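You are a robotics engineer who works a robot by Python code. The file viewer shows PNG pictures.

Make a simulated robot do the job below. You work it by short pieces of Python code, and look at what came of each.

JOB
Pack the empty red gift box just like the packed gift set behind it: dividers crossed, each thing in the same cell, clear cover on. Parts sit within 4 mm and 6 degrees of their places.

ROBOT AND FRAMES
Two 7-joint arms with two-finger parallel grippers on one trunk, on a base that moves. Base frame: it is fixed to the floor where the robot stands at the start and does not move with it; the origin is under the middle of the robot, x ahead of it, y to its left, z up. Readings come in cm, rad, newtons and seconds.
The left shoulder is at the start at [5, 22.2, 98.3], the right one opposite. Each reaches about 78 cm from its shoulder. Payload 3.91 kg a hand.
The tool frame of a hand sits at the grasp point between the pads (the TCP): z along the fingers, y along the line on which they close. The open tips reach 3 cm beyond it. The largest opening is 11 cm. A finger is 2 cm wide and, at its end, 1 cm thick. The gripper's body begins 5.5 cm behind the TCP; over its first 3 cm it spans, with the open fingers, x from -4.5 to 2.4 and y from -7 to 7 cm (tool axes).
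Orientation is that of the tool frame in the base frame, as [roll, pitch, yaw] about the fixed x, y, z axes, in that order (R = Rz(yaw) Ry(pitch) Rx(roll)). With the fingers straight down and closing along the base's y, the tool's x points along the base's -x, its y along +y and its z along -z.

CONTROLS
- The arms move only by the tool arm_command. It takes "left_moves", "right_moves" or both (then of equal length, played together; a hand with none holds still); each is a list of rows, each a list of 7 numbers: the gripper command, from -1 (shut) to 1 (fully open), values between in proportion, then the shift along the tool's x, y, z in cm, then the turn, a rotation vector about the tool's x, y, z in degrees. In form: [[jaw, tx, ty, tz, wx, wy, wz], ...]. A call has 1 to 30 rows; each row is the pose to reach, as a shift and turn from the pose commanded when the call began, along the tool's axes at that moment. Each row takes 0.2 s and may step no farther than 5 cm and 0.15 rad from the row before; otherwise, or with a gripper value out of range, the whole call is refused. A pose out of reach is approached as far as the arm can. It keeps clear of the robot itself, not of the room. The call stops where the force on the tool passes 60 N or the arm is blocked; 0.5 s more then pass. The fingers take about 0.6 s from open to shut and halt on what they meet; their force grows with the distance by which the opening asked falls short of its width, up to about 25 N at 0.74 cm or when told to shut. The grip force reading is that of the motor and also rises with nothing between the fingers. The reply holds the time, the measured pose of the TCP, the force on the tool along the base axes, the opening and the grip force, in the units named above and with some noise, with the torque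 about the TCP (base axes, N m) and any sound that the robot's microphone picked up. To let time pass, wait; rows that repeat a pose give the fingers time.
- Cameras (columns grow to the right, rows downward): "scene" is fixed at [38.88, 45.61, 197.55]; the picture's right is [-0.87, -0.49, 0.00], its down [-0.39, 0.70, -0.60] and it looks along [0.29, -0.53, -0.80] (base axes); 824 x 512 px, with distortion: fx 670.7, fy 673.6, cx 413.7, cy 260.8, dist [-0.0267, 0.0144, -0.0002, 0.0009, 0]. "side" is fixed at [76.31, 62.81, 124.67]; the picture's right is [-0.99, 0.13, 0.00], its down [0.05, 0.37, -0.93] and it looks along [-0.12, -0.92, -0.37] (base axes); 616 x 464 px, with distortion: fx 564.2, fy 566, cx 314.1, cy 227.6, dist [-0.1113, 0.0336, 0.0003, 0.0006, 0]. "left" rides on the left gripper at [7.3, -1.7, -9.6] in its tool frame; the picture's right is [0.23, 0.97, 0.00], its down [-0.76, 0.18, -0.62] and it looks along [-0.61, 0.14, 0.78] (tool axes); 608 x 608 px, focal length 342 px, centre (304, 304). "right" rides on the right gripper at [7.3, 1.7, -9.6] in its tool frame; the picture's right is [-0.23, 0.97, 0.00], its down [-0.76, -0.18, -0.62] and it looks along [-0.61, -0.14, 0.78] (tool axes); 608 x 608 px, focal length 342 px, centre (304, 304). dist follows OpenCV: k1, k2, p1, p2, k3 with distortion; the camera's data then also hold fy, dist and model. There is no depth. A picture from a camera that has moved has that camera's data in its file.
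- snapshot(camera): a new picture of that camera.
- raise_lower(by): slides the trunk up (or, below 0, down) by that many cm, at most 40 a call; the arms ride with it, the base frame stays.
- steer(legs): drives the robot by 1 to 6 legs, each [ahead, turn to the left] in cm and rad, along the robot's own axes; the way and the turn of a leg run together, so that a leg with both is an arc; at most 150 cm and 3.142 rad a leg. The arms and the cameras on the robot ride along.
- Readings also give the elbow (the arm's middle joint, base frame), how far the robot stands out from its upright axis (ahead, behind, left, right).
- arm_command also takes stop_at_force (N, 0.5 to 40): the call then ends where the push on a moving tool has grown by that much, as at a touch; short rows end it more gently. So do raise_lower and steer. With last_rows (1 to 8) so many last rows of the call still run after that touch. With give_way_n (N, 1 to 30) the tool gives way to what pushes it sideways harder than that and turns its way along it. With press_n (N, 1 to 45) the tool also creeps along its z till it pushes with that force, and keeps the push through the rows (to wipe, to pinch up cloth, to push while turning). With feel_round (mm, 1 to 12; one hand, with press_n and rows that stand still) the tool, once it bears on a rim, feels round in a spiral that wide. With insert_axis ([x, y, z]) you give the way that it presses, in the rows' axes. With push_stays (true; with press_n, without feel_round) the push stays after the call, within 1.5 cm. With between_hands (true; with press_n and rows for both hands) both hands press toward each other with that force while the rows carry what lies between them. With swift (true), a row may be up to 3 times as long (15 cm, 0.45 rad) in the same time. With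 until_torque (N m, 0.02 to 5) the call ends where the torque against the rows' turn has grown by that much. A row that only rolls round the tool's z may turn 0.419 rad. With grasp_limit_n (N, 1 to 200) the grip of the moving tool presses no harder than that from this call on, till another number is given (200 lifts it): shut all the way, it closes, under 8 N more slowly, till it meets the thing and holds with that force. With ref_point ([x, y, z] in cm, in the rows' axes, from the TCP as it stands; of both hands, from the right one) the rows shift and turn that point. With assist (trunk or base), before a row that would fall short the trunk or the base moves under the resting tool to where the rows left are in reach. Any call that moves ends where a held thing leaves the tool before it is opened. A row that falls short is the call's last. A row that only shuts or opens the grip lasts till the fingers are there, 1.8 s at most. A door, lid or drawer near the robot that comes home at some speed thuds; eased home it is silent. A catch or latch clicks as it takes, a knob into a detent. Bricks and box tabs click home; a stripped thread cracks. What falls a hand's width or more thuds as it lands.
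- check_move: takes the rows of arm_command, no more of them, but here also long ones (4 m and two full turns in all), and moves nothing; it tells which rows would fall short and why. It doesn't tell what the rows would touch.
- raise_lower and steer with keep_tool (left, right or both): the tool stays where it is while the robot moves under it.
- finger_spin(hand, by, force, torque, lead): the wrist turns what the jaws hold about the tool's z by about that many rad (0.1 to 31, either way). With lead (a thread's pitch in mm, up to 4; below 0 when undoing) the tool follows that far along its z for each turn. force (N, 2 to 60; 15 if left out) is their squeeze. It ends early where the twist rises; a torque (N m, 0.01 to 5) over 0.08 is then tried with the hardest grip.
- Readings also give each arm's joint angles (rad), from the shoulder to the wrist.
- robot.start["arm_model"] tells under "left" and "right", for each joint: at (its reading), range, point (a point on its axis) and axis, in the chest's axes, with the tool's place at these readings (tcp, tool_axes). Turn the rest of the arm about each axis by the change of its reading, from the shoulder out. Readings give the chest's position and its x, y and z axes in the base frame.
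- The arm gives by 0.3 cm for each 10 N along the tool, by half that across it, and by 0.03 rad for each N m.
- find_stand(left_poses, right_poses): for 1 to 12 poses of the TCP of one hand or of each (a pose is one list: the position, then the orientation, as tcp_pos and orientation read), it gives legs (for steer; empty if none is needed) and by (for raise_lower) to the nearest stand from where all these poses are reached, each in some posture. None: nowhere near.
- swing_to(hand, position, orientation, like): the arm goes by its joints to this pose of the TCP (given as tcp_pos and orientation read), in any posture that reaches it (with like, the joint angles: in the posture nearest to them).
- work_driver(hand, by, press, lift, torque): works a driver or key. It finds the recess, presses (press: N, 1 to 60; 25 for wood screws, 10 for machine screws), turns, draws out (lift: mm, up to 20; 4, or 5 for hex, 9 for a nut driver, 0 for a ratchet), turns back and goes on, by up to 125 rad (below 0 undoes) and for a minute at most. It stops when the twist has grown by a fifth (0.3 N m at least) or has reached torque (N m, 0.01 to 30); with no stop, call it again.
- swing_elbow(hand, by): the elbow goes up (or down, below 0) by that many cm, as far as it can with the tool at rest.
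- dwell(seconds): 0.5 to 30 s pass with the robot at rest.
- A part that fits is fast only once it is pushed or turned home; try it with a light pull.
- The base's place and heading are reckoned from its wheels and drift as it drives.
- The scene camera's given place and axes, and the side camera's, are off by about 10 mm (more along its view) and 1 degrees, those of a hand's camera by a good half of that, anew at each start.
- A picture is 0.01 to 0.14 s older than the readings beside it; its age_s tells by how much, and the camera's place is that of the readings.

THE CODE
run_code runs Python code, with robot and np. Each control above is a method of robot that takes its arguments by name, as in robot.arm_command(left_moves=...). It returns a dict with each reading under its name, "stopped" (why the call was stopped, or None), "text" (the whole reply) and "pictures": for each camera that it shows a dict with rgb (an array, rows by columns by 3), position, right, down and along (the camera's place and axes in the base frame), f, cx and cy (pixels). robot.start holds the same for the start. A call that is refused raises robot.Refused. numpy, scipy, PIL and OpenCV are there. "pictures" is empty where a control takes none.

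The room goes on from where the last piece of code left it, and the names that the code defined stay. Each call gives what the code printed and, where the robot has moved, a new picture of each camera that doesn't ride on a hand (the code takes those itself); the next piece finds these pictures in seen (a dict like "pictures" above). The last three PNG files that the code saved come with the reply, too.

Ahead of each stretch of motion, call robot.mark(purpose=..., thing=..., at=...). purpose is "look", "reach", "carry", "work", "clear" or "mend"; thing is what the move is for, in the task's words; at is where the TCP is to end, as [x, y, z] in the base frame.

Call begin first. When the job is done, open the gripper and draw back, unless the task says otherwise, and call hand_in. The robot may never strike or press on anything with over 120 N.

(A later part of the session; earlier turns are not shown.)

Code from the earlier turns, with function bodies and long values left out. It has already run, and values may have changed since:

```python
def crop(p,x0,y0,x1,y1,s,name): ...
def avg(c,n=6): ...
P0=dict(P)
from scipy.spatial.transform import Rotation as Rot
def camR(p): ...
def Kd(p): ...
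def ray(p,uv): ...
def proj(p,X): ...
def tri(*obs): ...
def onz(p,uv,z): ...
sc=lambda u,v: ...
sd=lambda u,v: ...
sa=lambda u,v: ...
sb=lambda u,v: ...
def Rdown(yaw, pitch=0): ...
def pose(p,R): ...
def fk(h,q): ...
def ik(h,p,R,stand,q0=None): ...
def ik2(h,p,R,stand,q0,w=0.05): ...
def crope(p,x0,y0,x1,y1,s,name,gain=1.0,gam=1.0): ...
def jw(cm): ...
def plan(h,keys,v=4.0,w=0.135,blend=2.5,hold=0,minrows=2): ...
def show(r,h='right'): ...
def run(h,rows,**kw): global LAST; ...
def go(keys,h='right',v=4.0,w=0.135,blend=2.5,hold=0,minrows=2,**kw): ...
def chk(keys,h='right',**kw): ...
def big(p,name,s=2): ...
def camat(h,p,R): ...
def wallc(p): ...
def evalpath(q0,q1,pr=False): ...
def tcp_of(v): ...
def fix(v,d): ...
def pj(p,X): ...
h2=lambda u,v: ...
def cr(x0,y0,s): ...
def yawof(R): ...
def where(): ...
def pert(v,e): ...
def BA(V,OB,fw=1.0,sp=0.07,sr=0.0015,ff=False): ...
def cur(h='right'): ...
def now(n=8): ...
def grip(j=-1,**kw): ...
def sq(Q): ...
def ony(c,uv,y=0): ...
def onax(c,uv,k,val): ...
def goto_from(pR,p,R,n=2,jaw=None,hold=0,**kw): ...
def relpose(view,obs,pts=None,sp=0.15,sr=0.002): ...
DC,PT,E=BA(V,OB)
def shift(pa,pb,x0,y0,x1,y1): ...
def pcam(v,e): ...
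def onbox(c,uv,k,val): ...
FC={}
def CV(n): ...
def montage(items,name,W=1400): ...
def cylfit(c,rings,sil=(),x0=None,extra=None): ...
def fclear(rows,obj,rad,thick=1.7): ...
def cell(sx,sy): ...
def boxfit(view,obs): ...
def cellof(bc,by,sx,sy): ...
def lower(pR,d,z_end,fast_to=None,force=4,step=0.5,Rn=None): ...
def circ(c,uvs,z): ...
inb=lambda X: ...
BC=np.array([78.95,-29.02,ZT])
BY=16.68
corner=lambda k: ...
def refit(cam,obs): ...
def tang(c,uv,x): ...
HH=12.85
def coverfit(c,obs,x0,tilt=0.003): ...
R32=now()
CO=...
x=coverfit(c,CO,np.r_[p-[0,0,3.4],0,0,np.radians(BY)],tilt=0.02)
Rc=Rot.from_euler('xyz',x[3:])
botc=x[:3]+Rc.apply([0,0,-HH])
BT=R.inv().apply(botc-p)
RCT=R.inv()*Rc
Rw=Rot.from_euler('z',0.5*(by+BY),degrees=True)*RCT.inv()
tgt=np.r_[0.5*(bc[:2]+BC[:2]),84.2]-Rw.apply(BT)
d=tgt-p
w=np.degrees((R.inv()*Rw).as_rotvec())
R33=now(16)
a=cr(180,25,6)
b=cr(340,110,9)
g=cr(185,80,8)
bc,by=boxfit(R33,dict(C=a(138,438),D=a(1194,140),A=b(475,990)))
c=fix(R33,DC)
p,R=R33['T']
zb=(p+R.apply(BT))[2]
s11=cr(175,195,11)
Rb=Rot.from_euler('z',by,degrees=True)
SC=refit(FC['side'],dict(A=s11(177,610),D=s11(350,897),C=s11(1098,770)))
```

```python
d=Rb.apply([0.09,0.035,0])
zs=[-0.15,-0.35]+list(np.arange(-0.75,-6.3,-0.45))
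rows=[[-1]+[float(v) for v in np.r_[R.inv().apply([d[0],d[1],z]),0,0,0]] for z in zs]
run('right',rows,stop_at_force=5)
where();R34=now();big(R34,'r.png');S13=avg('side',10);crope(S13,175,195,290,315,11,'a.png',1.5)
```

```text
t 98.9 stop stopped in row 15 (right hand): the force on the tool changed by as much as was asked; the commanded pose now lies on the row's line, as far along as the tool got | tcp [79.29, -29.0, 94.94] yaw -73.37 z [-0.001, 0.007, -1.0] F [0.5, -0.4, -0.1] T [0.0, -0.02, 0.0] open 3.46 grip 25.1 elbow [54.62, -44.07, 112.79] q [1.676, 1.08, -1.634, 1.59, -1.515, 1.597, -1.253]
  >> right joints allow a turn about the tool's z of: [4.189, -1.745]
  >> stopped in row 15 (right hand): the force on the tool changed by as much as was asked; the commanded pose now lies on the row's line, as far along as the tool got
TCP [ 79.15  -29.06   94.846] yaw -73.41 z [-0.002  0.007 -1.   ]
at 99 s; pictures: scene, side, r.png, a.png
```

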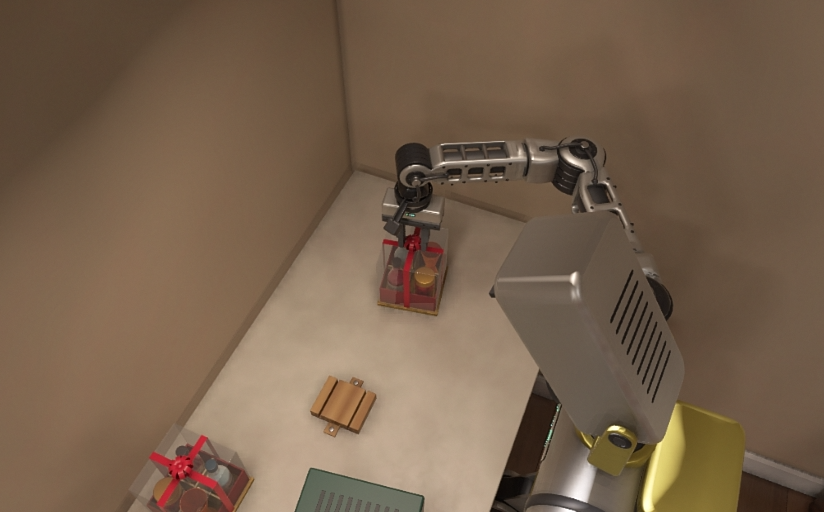

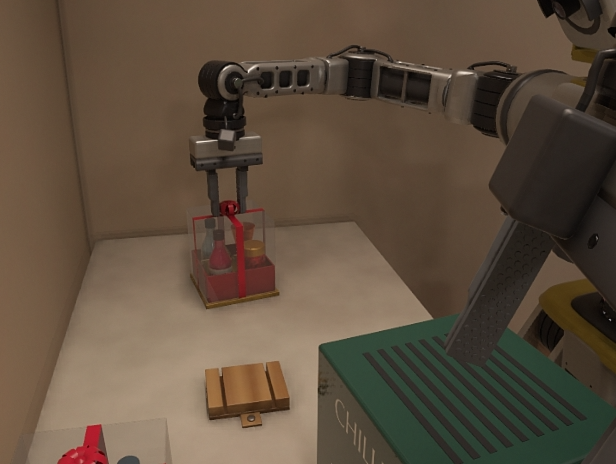

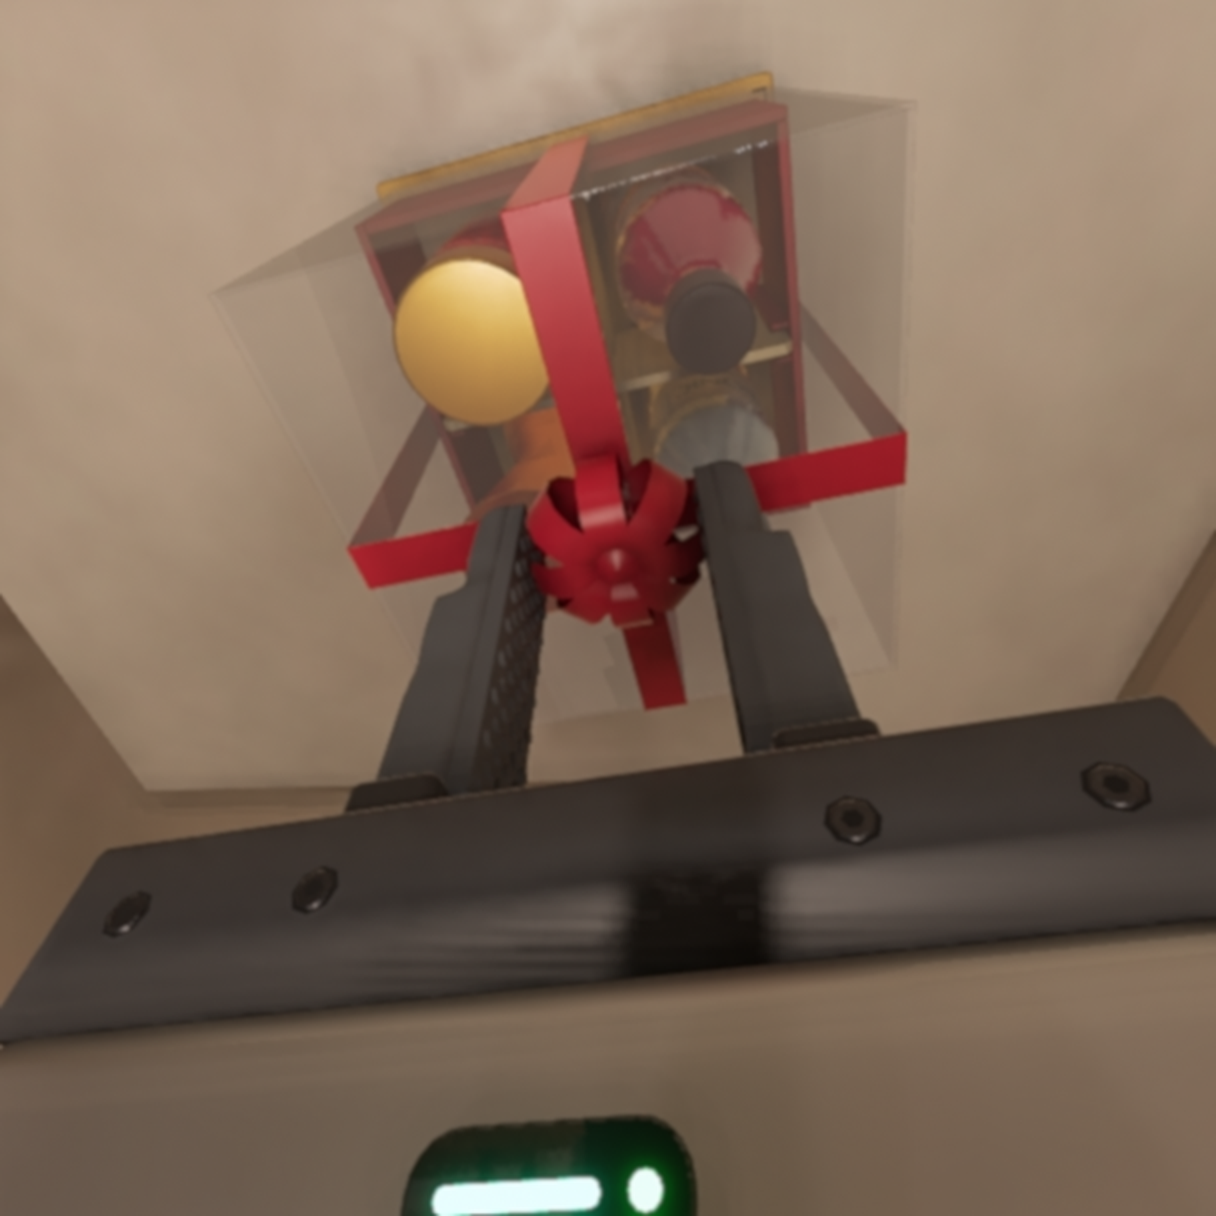

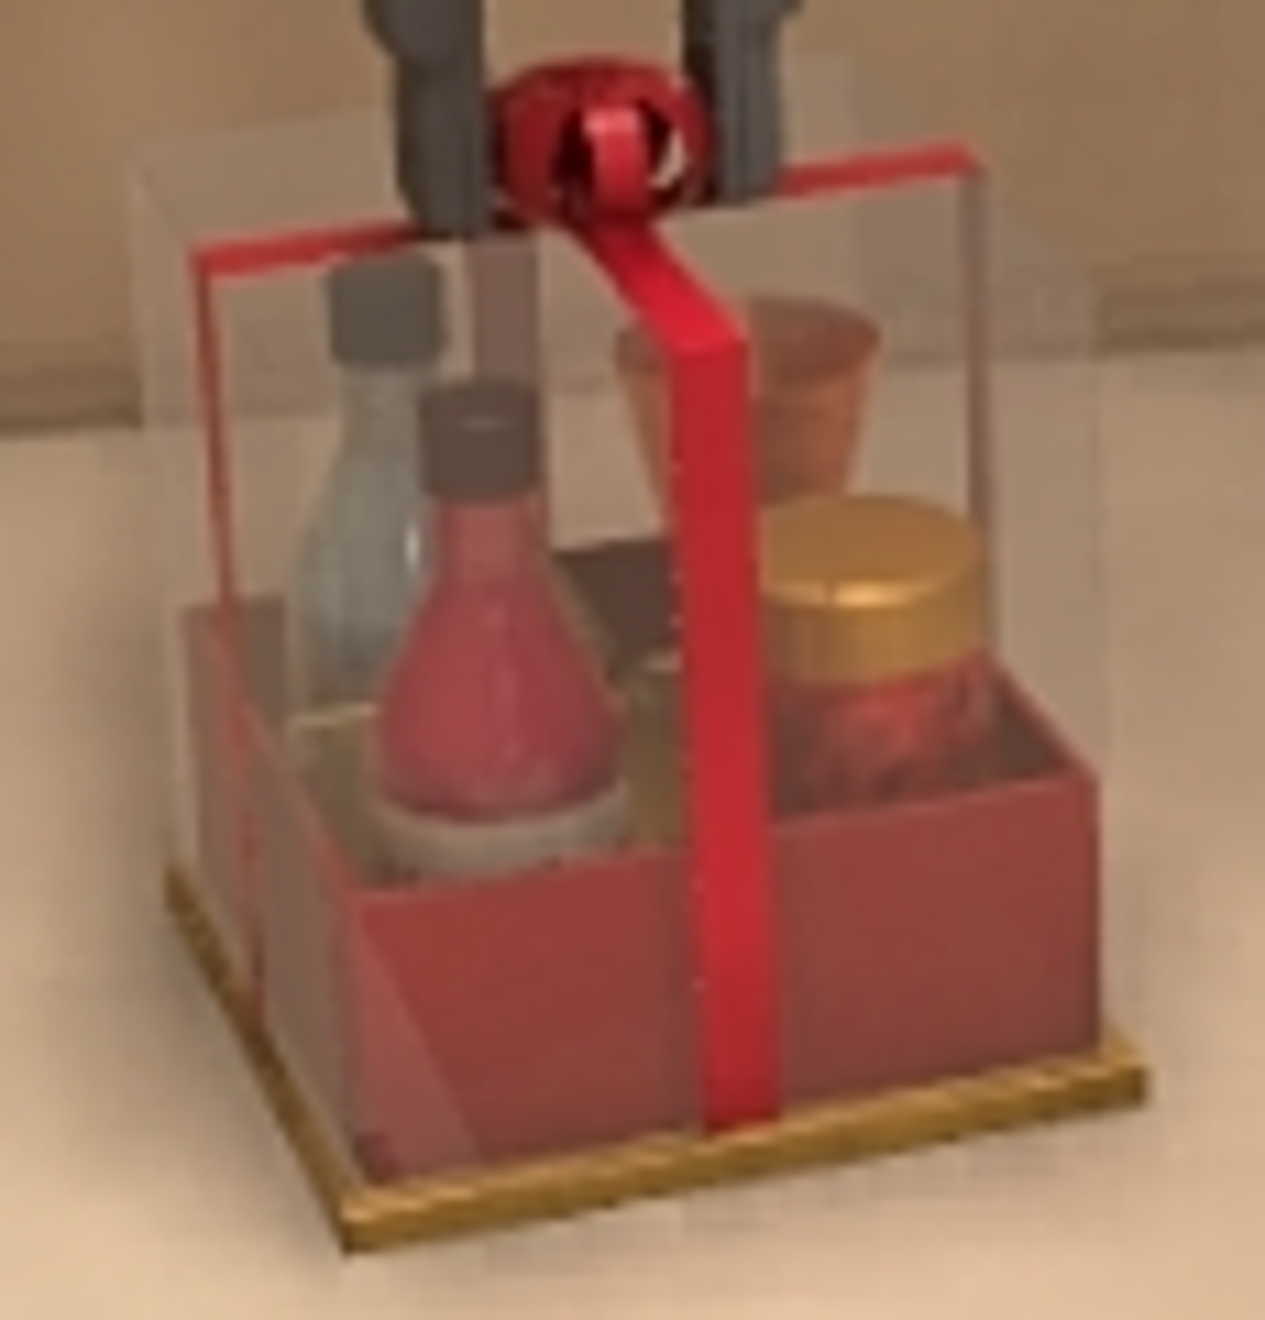

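```python
robot.mark(purpose='clear',thing='clear cover',at=[72,-24,106])
grip(jw(5.5));p,R=cur()
go([(p+[0,0,5],None,jw(7)),([72,-24,106],None,1.0)],v=3.4)
where();R35=now(12);big(R35,'r.png');S14=avg('side',12);S15=avg('scene',12)
crope(S14,175,190,290,315,10,'a.png',1.5)
montage([(S15,365,220,465,320,7),(S15,125,412,265,512,5)],'b.png')
print('ref shift',shift(P0['scene'],S15,150,435,250,505),'box shift',shift(P0['side'],S14,200,300,222,312))
```

```text
t 99.4 stop None | tcp [79.29, -28.99, 94.94] yaw -73.37 z [-0.001, 0.007, -1.0] F [1.0, 0.1, -0.1] T [0.02, -0.02, 0.0] open 5.48 grip 0.1 elbow [54.62, -44.07, 112.79] q [1.676, 1.08, -1.634, 1.59, -1.515, 1.597, -1.253]
  >> right joints allow a turn about the tool's z of: [4.189, -1.745]
t 101.1 stop None | tcp [71.88, -24.01, 105.88] yaw -73.55 z [0.002, 0.01, -1.0] F [-0.2, -0.1, 0.1] T [-0.04, 0.01, -0.01] open 11.0 grip 0.1 elbow [53.05, -44.51, 116.13] q [1.873, 1.1, -1.487, 1.855, -1.328, 1.861, -0.962]
  >> right joints allow a turn about the tool's z of: [4.014, -1.92]
TCP [ 71.843 -24.065 105.911] yaw -73.59 z [ 0.002  0.008 -1.   ]
ref shift (np.float32(-0.018218994), np.float32(0.0051879883), 0.9994847578983163) box shift (np.float32(-1.0887604), np.float32(0.2815857), 0.9505747862670652)
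at 101 s; pictures: scene, side, r.png, a.png, b.png
```

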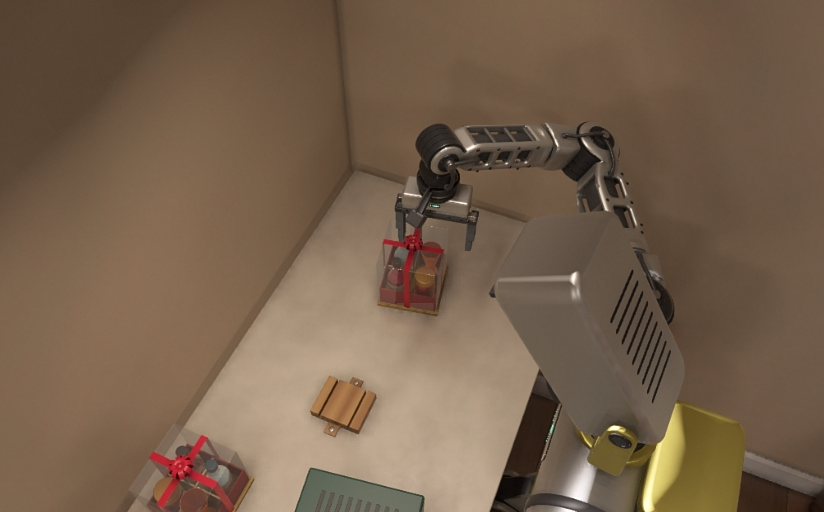

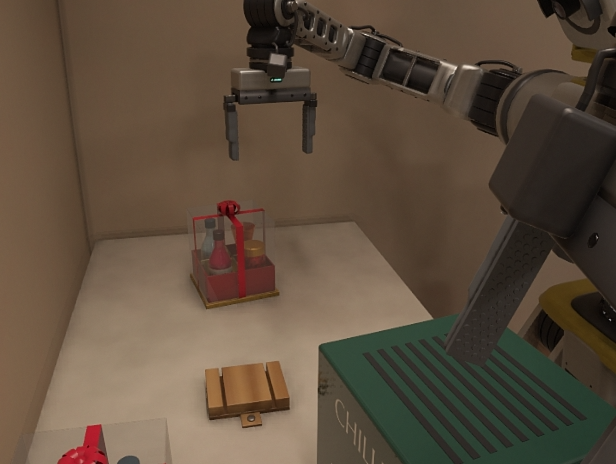

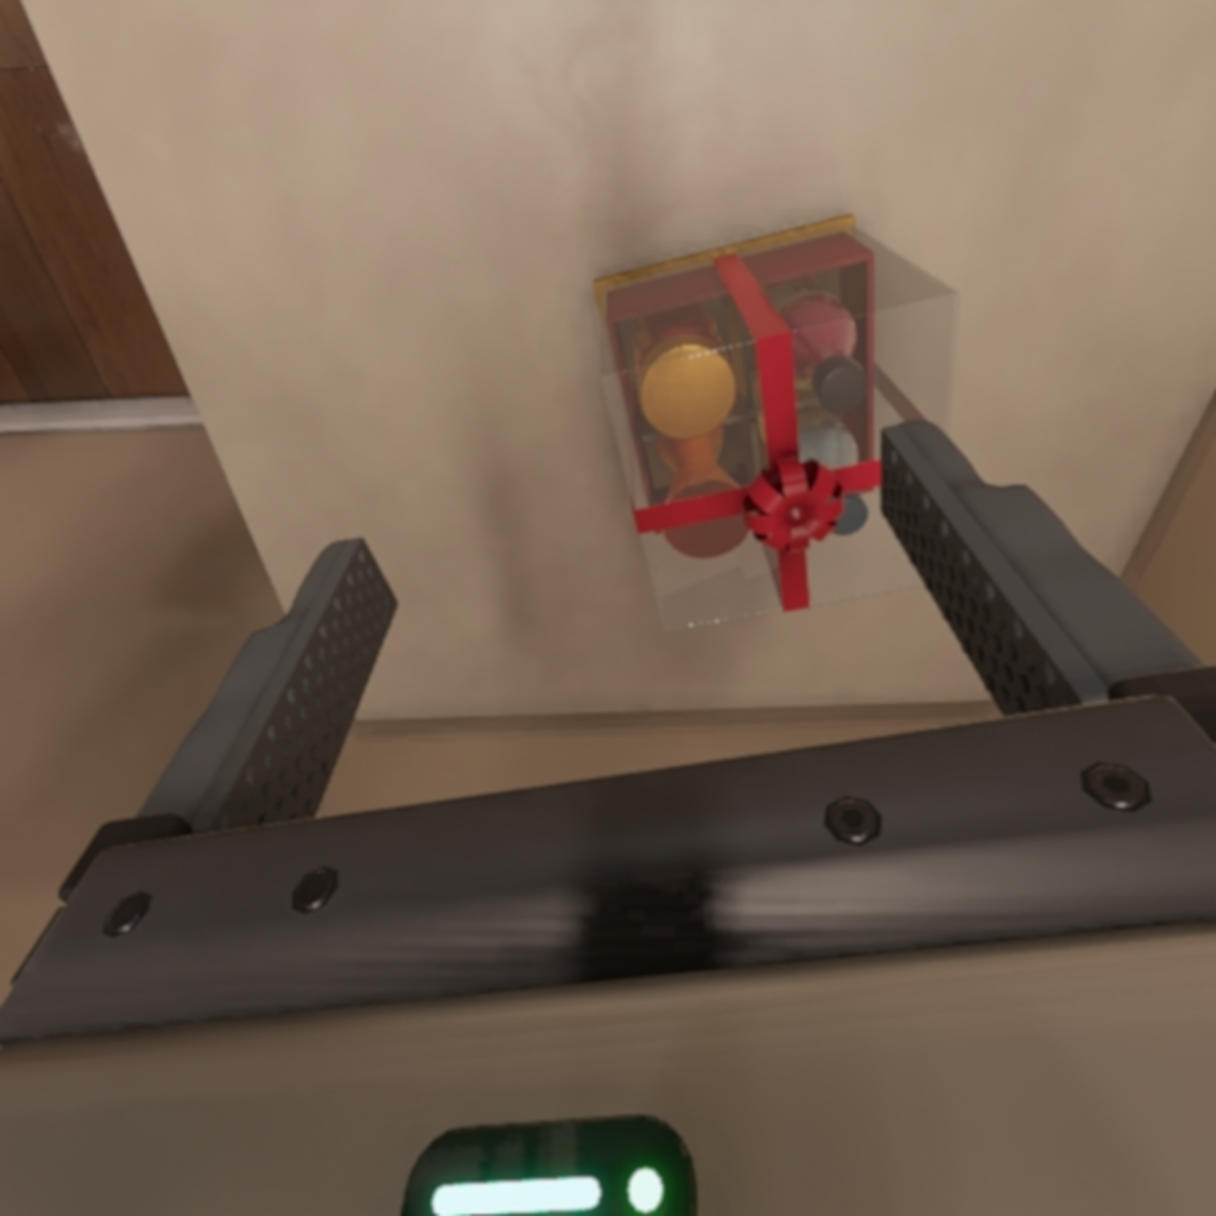

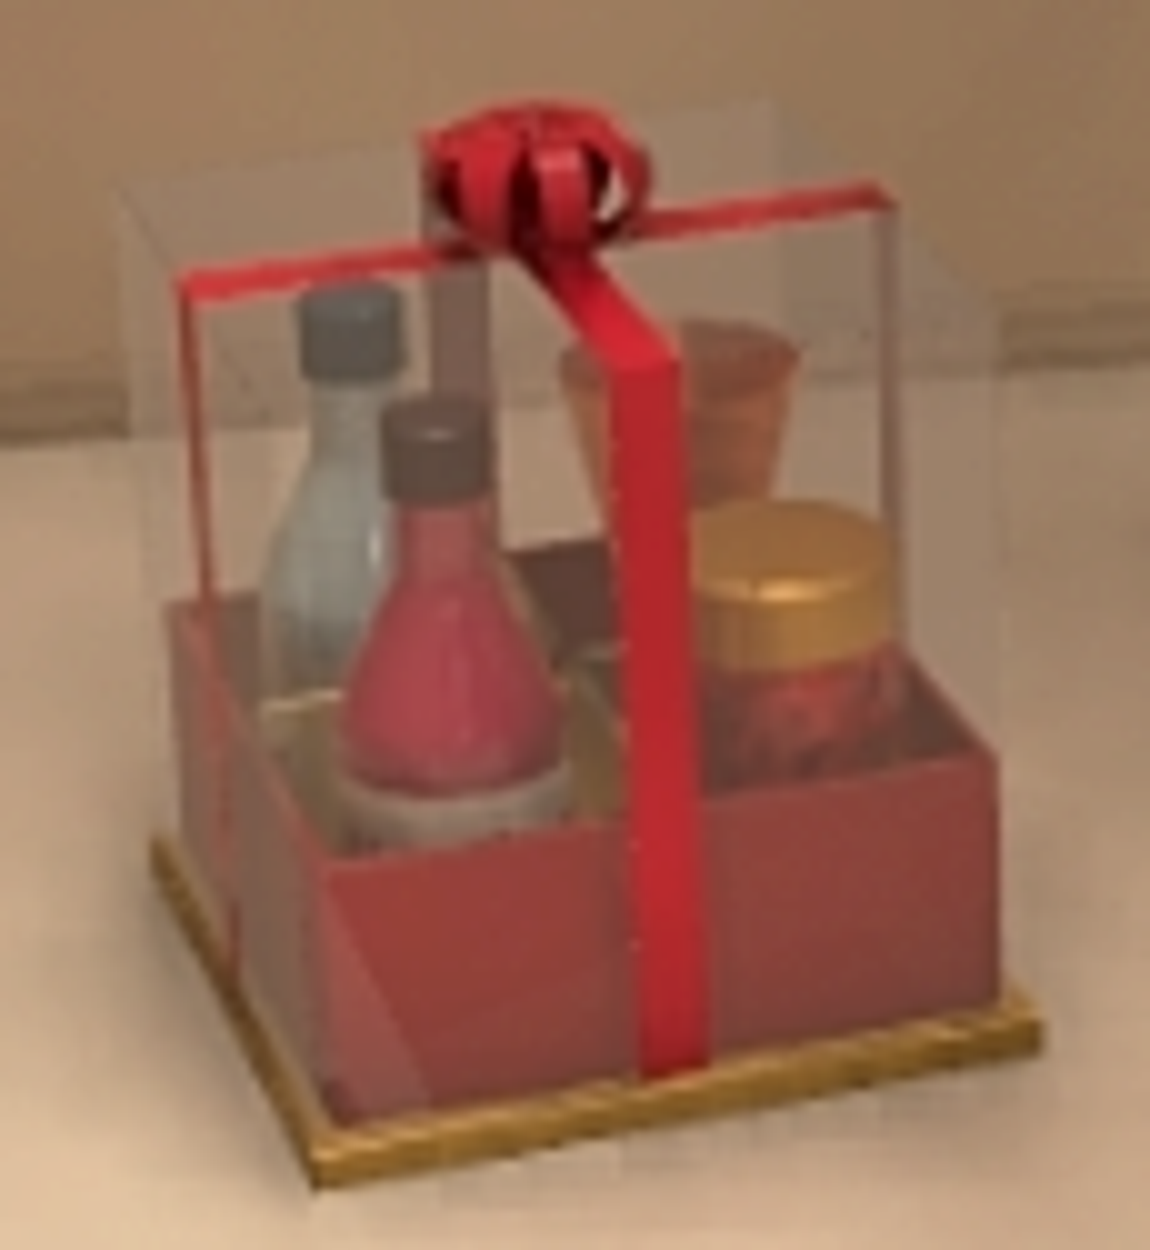

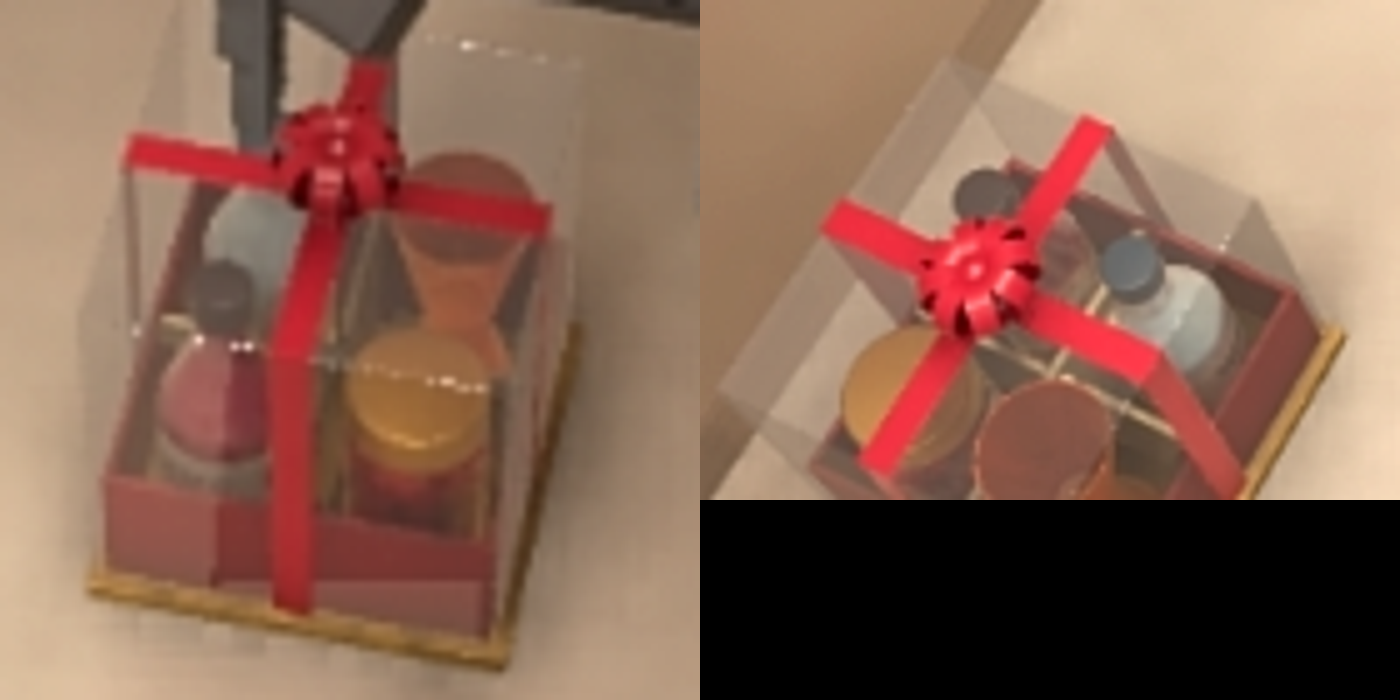

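Request:
hand_in()

```text
Handed in.
```

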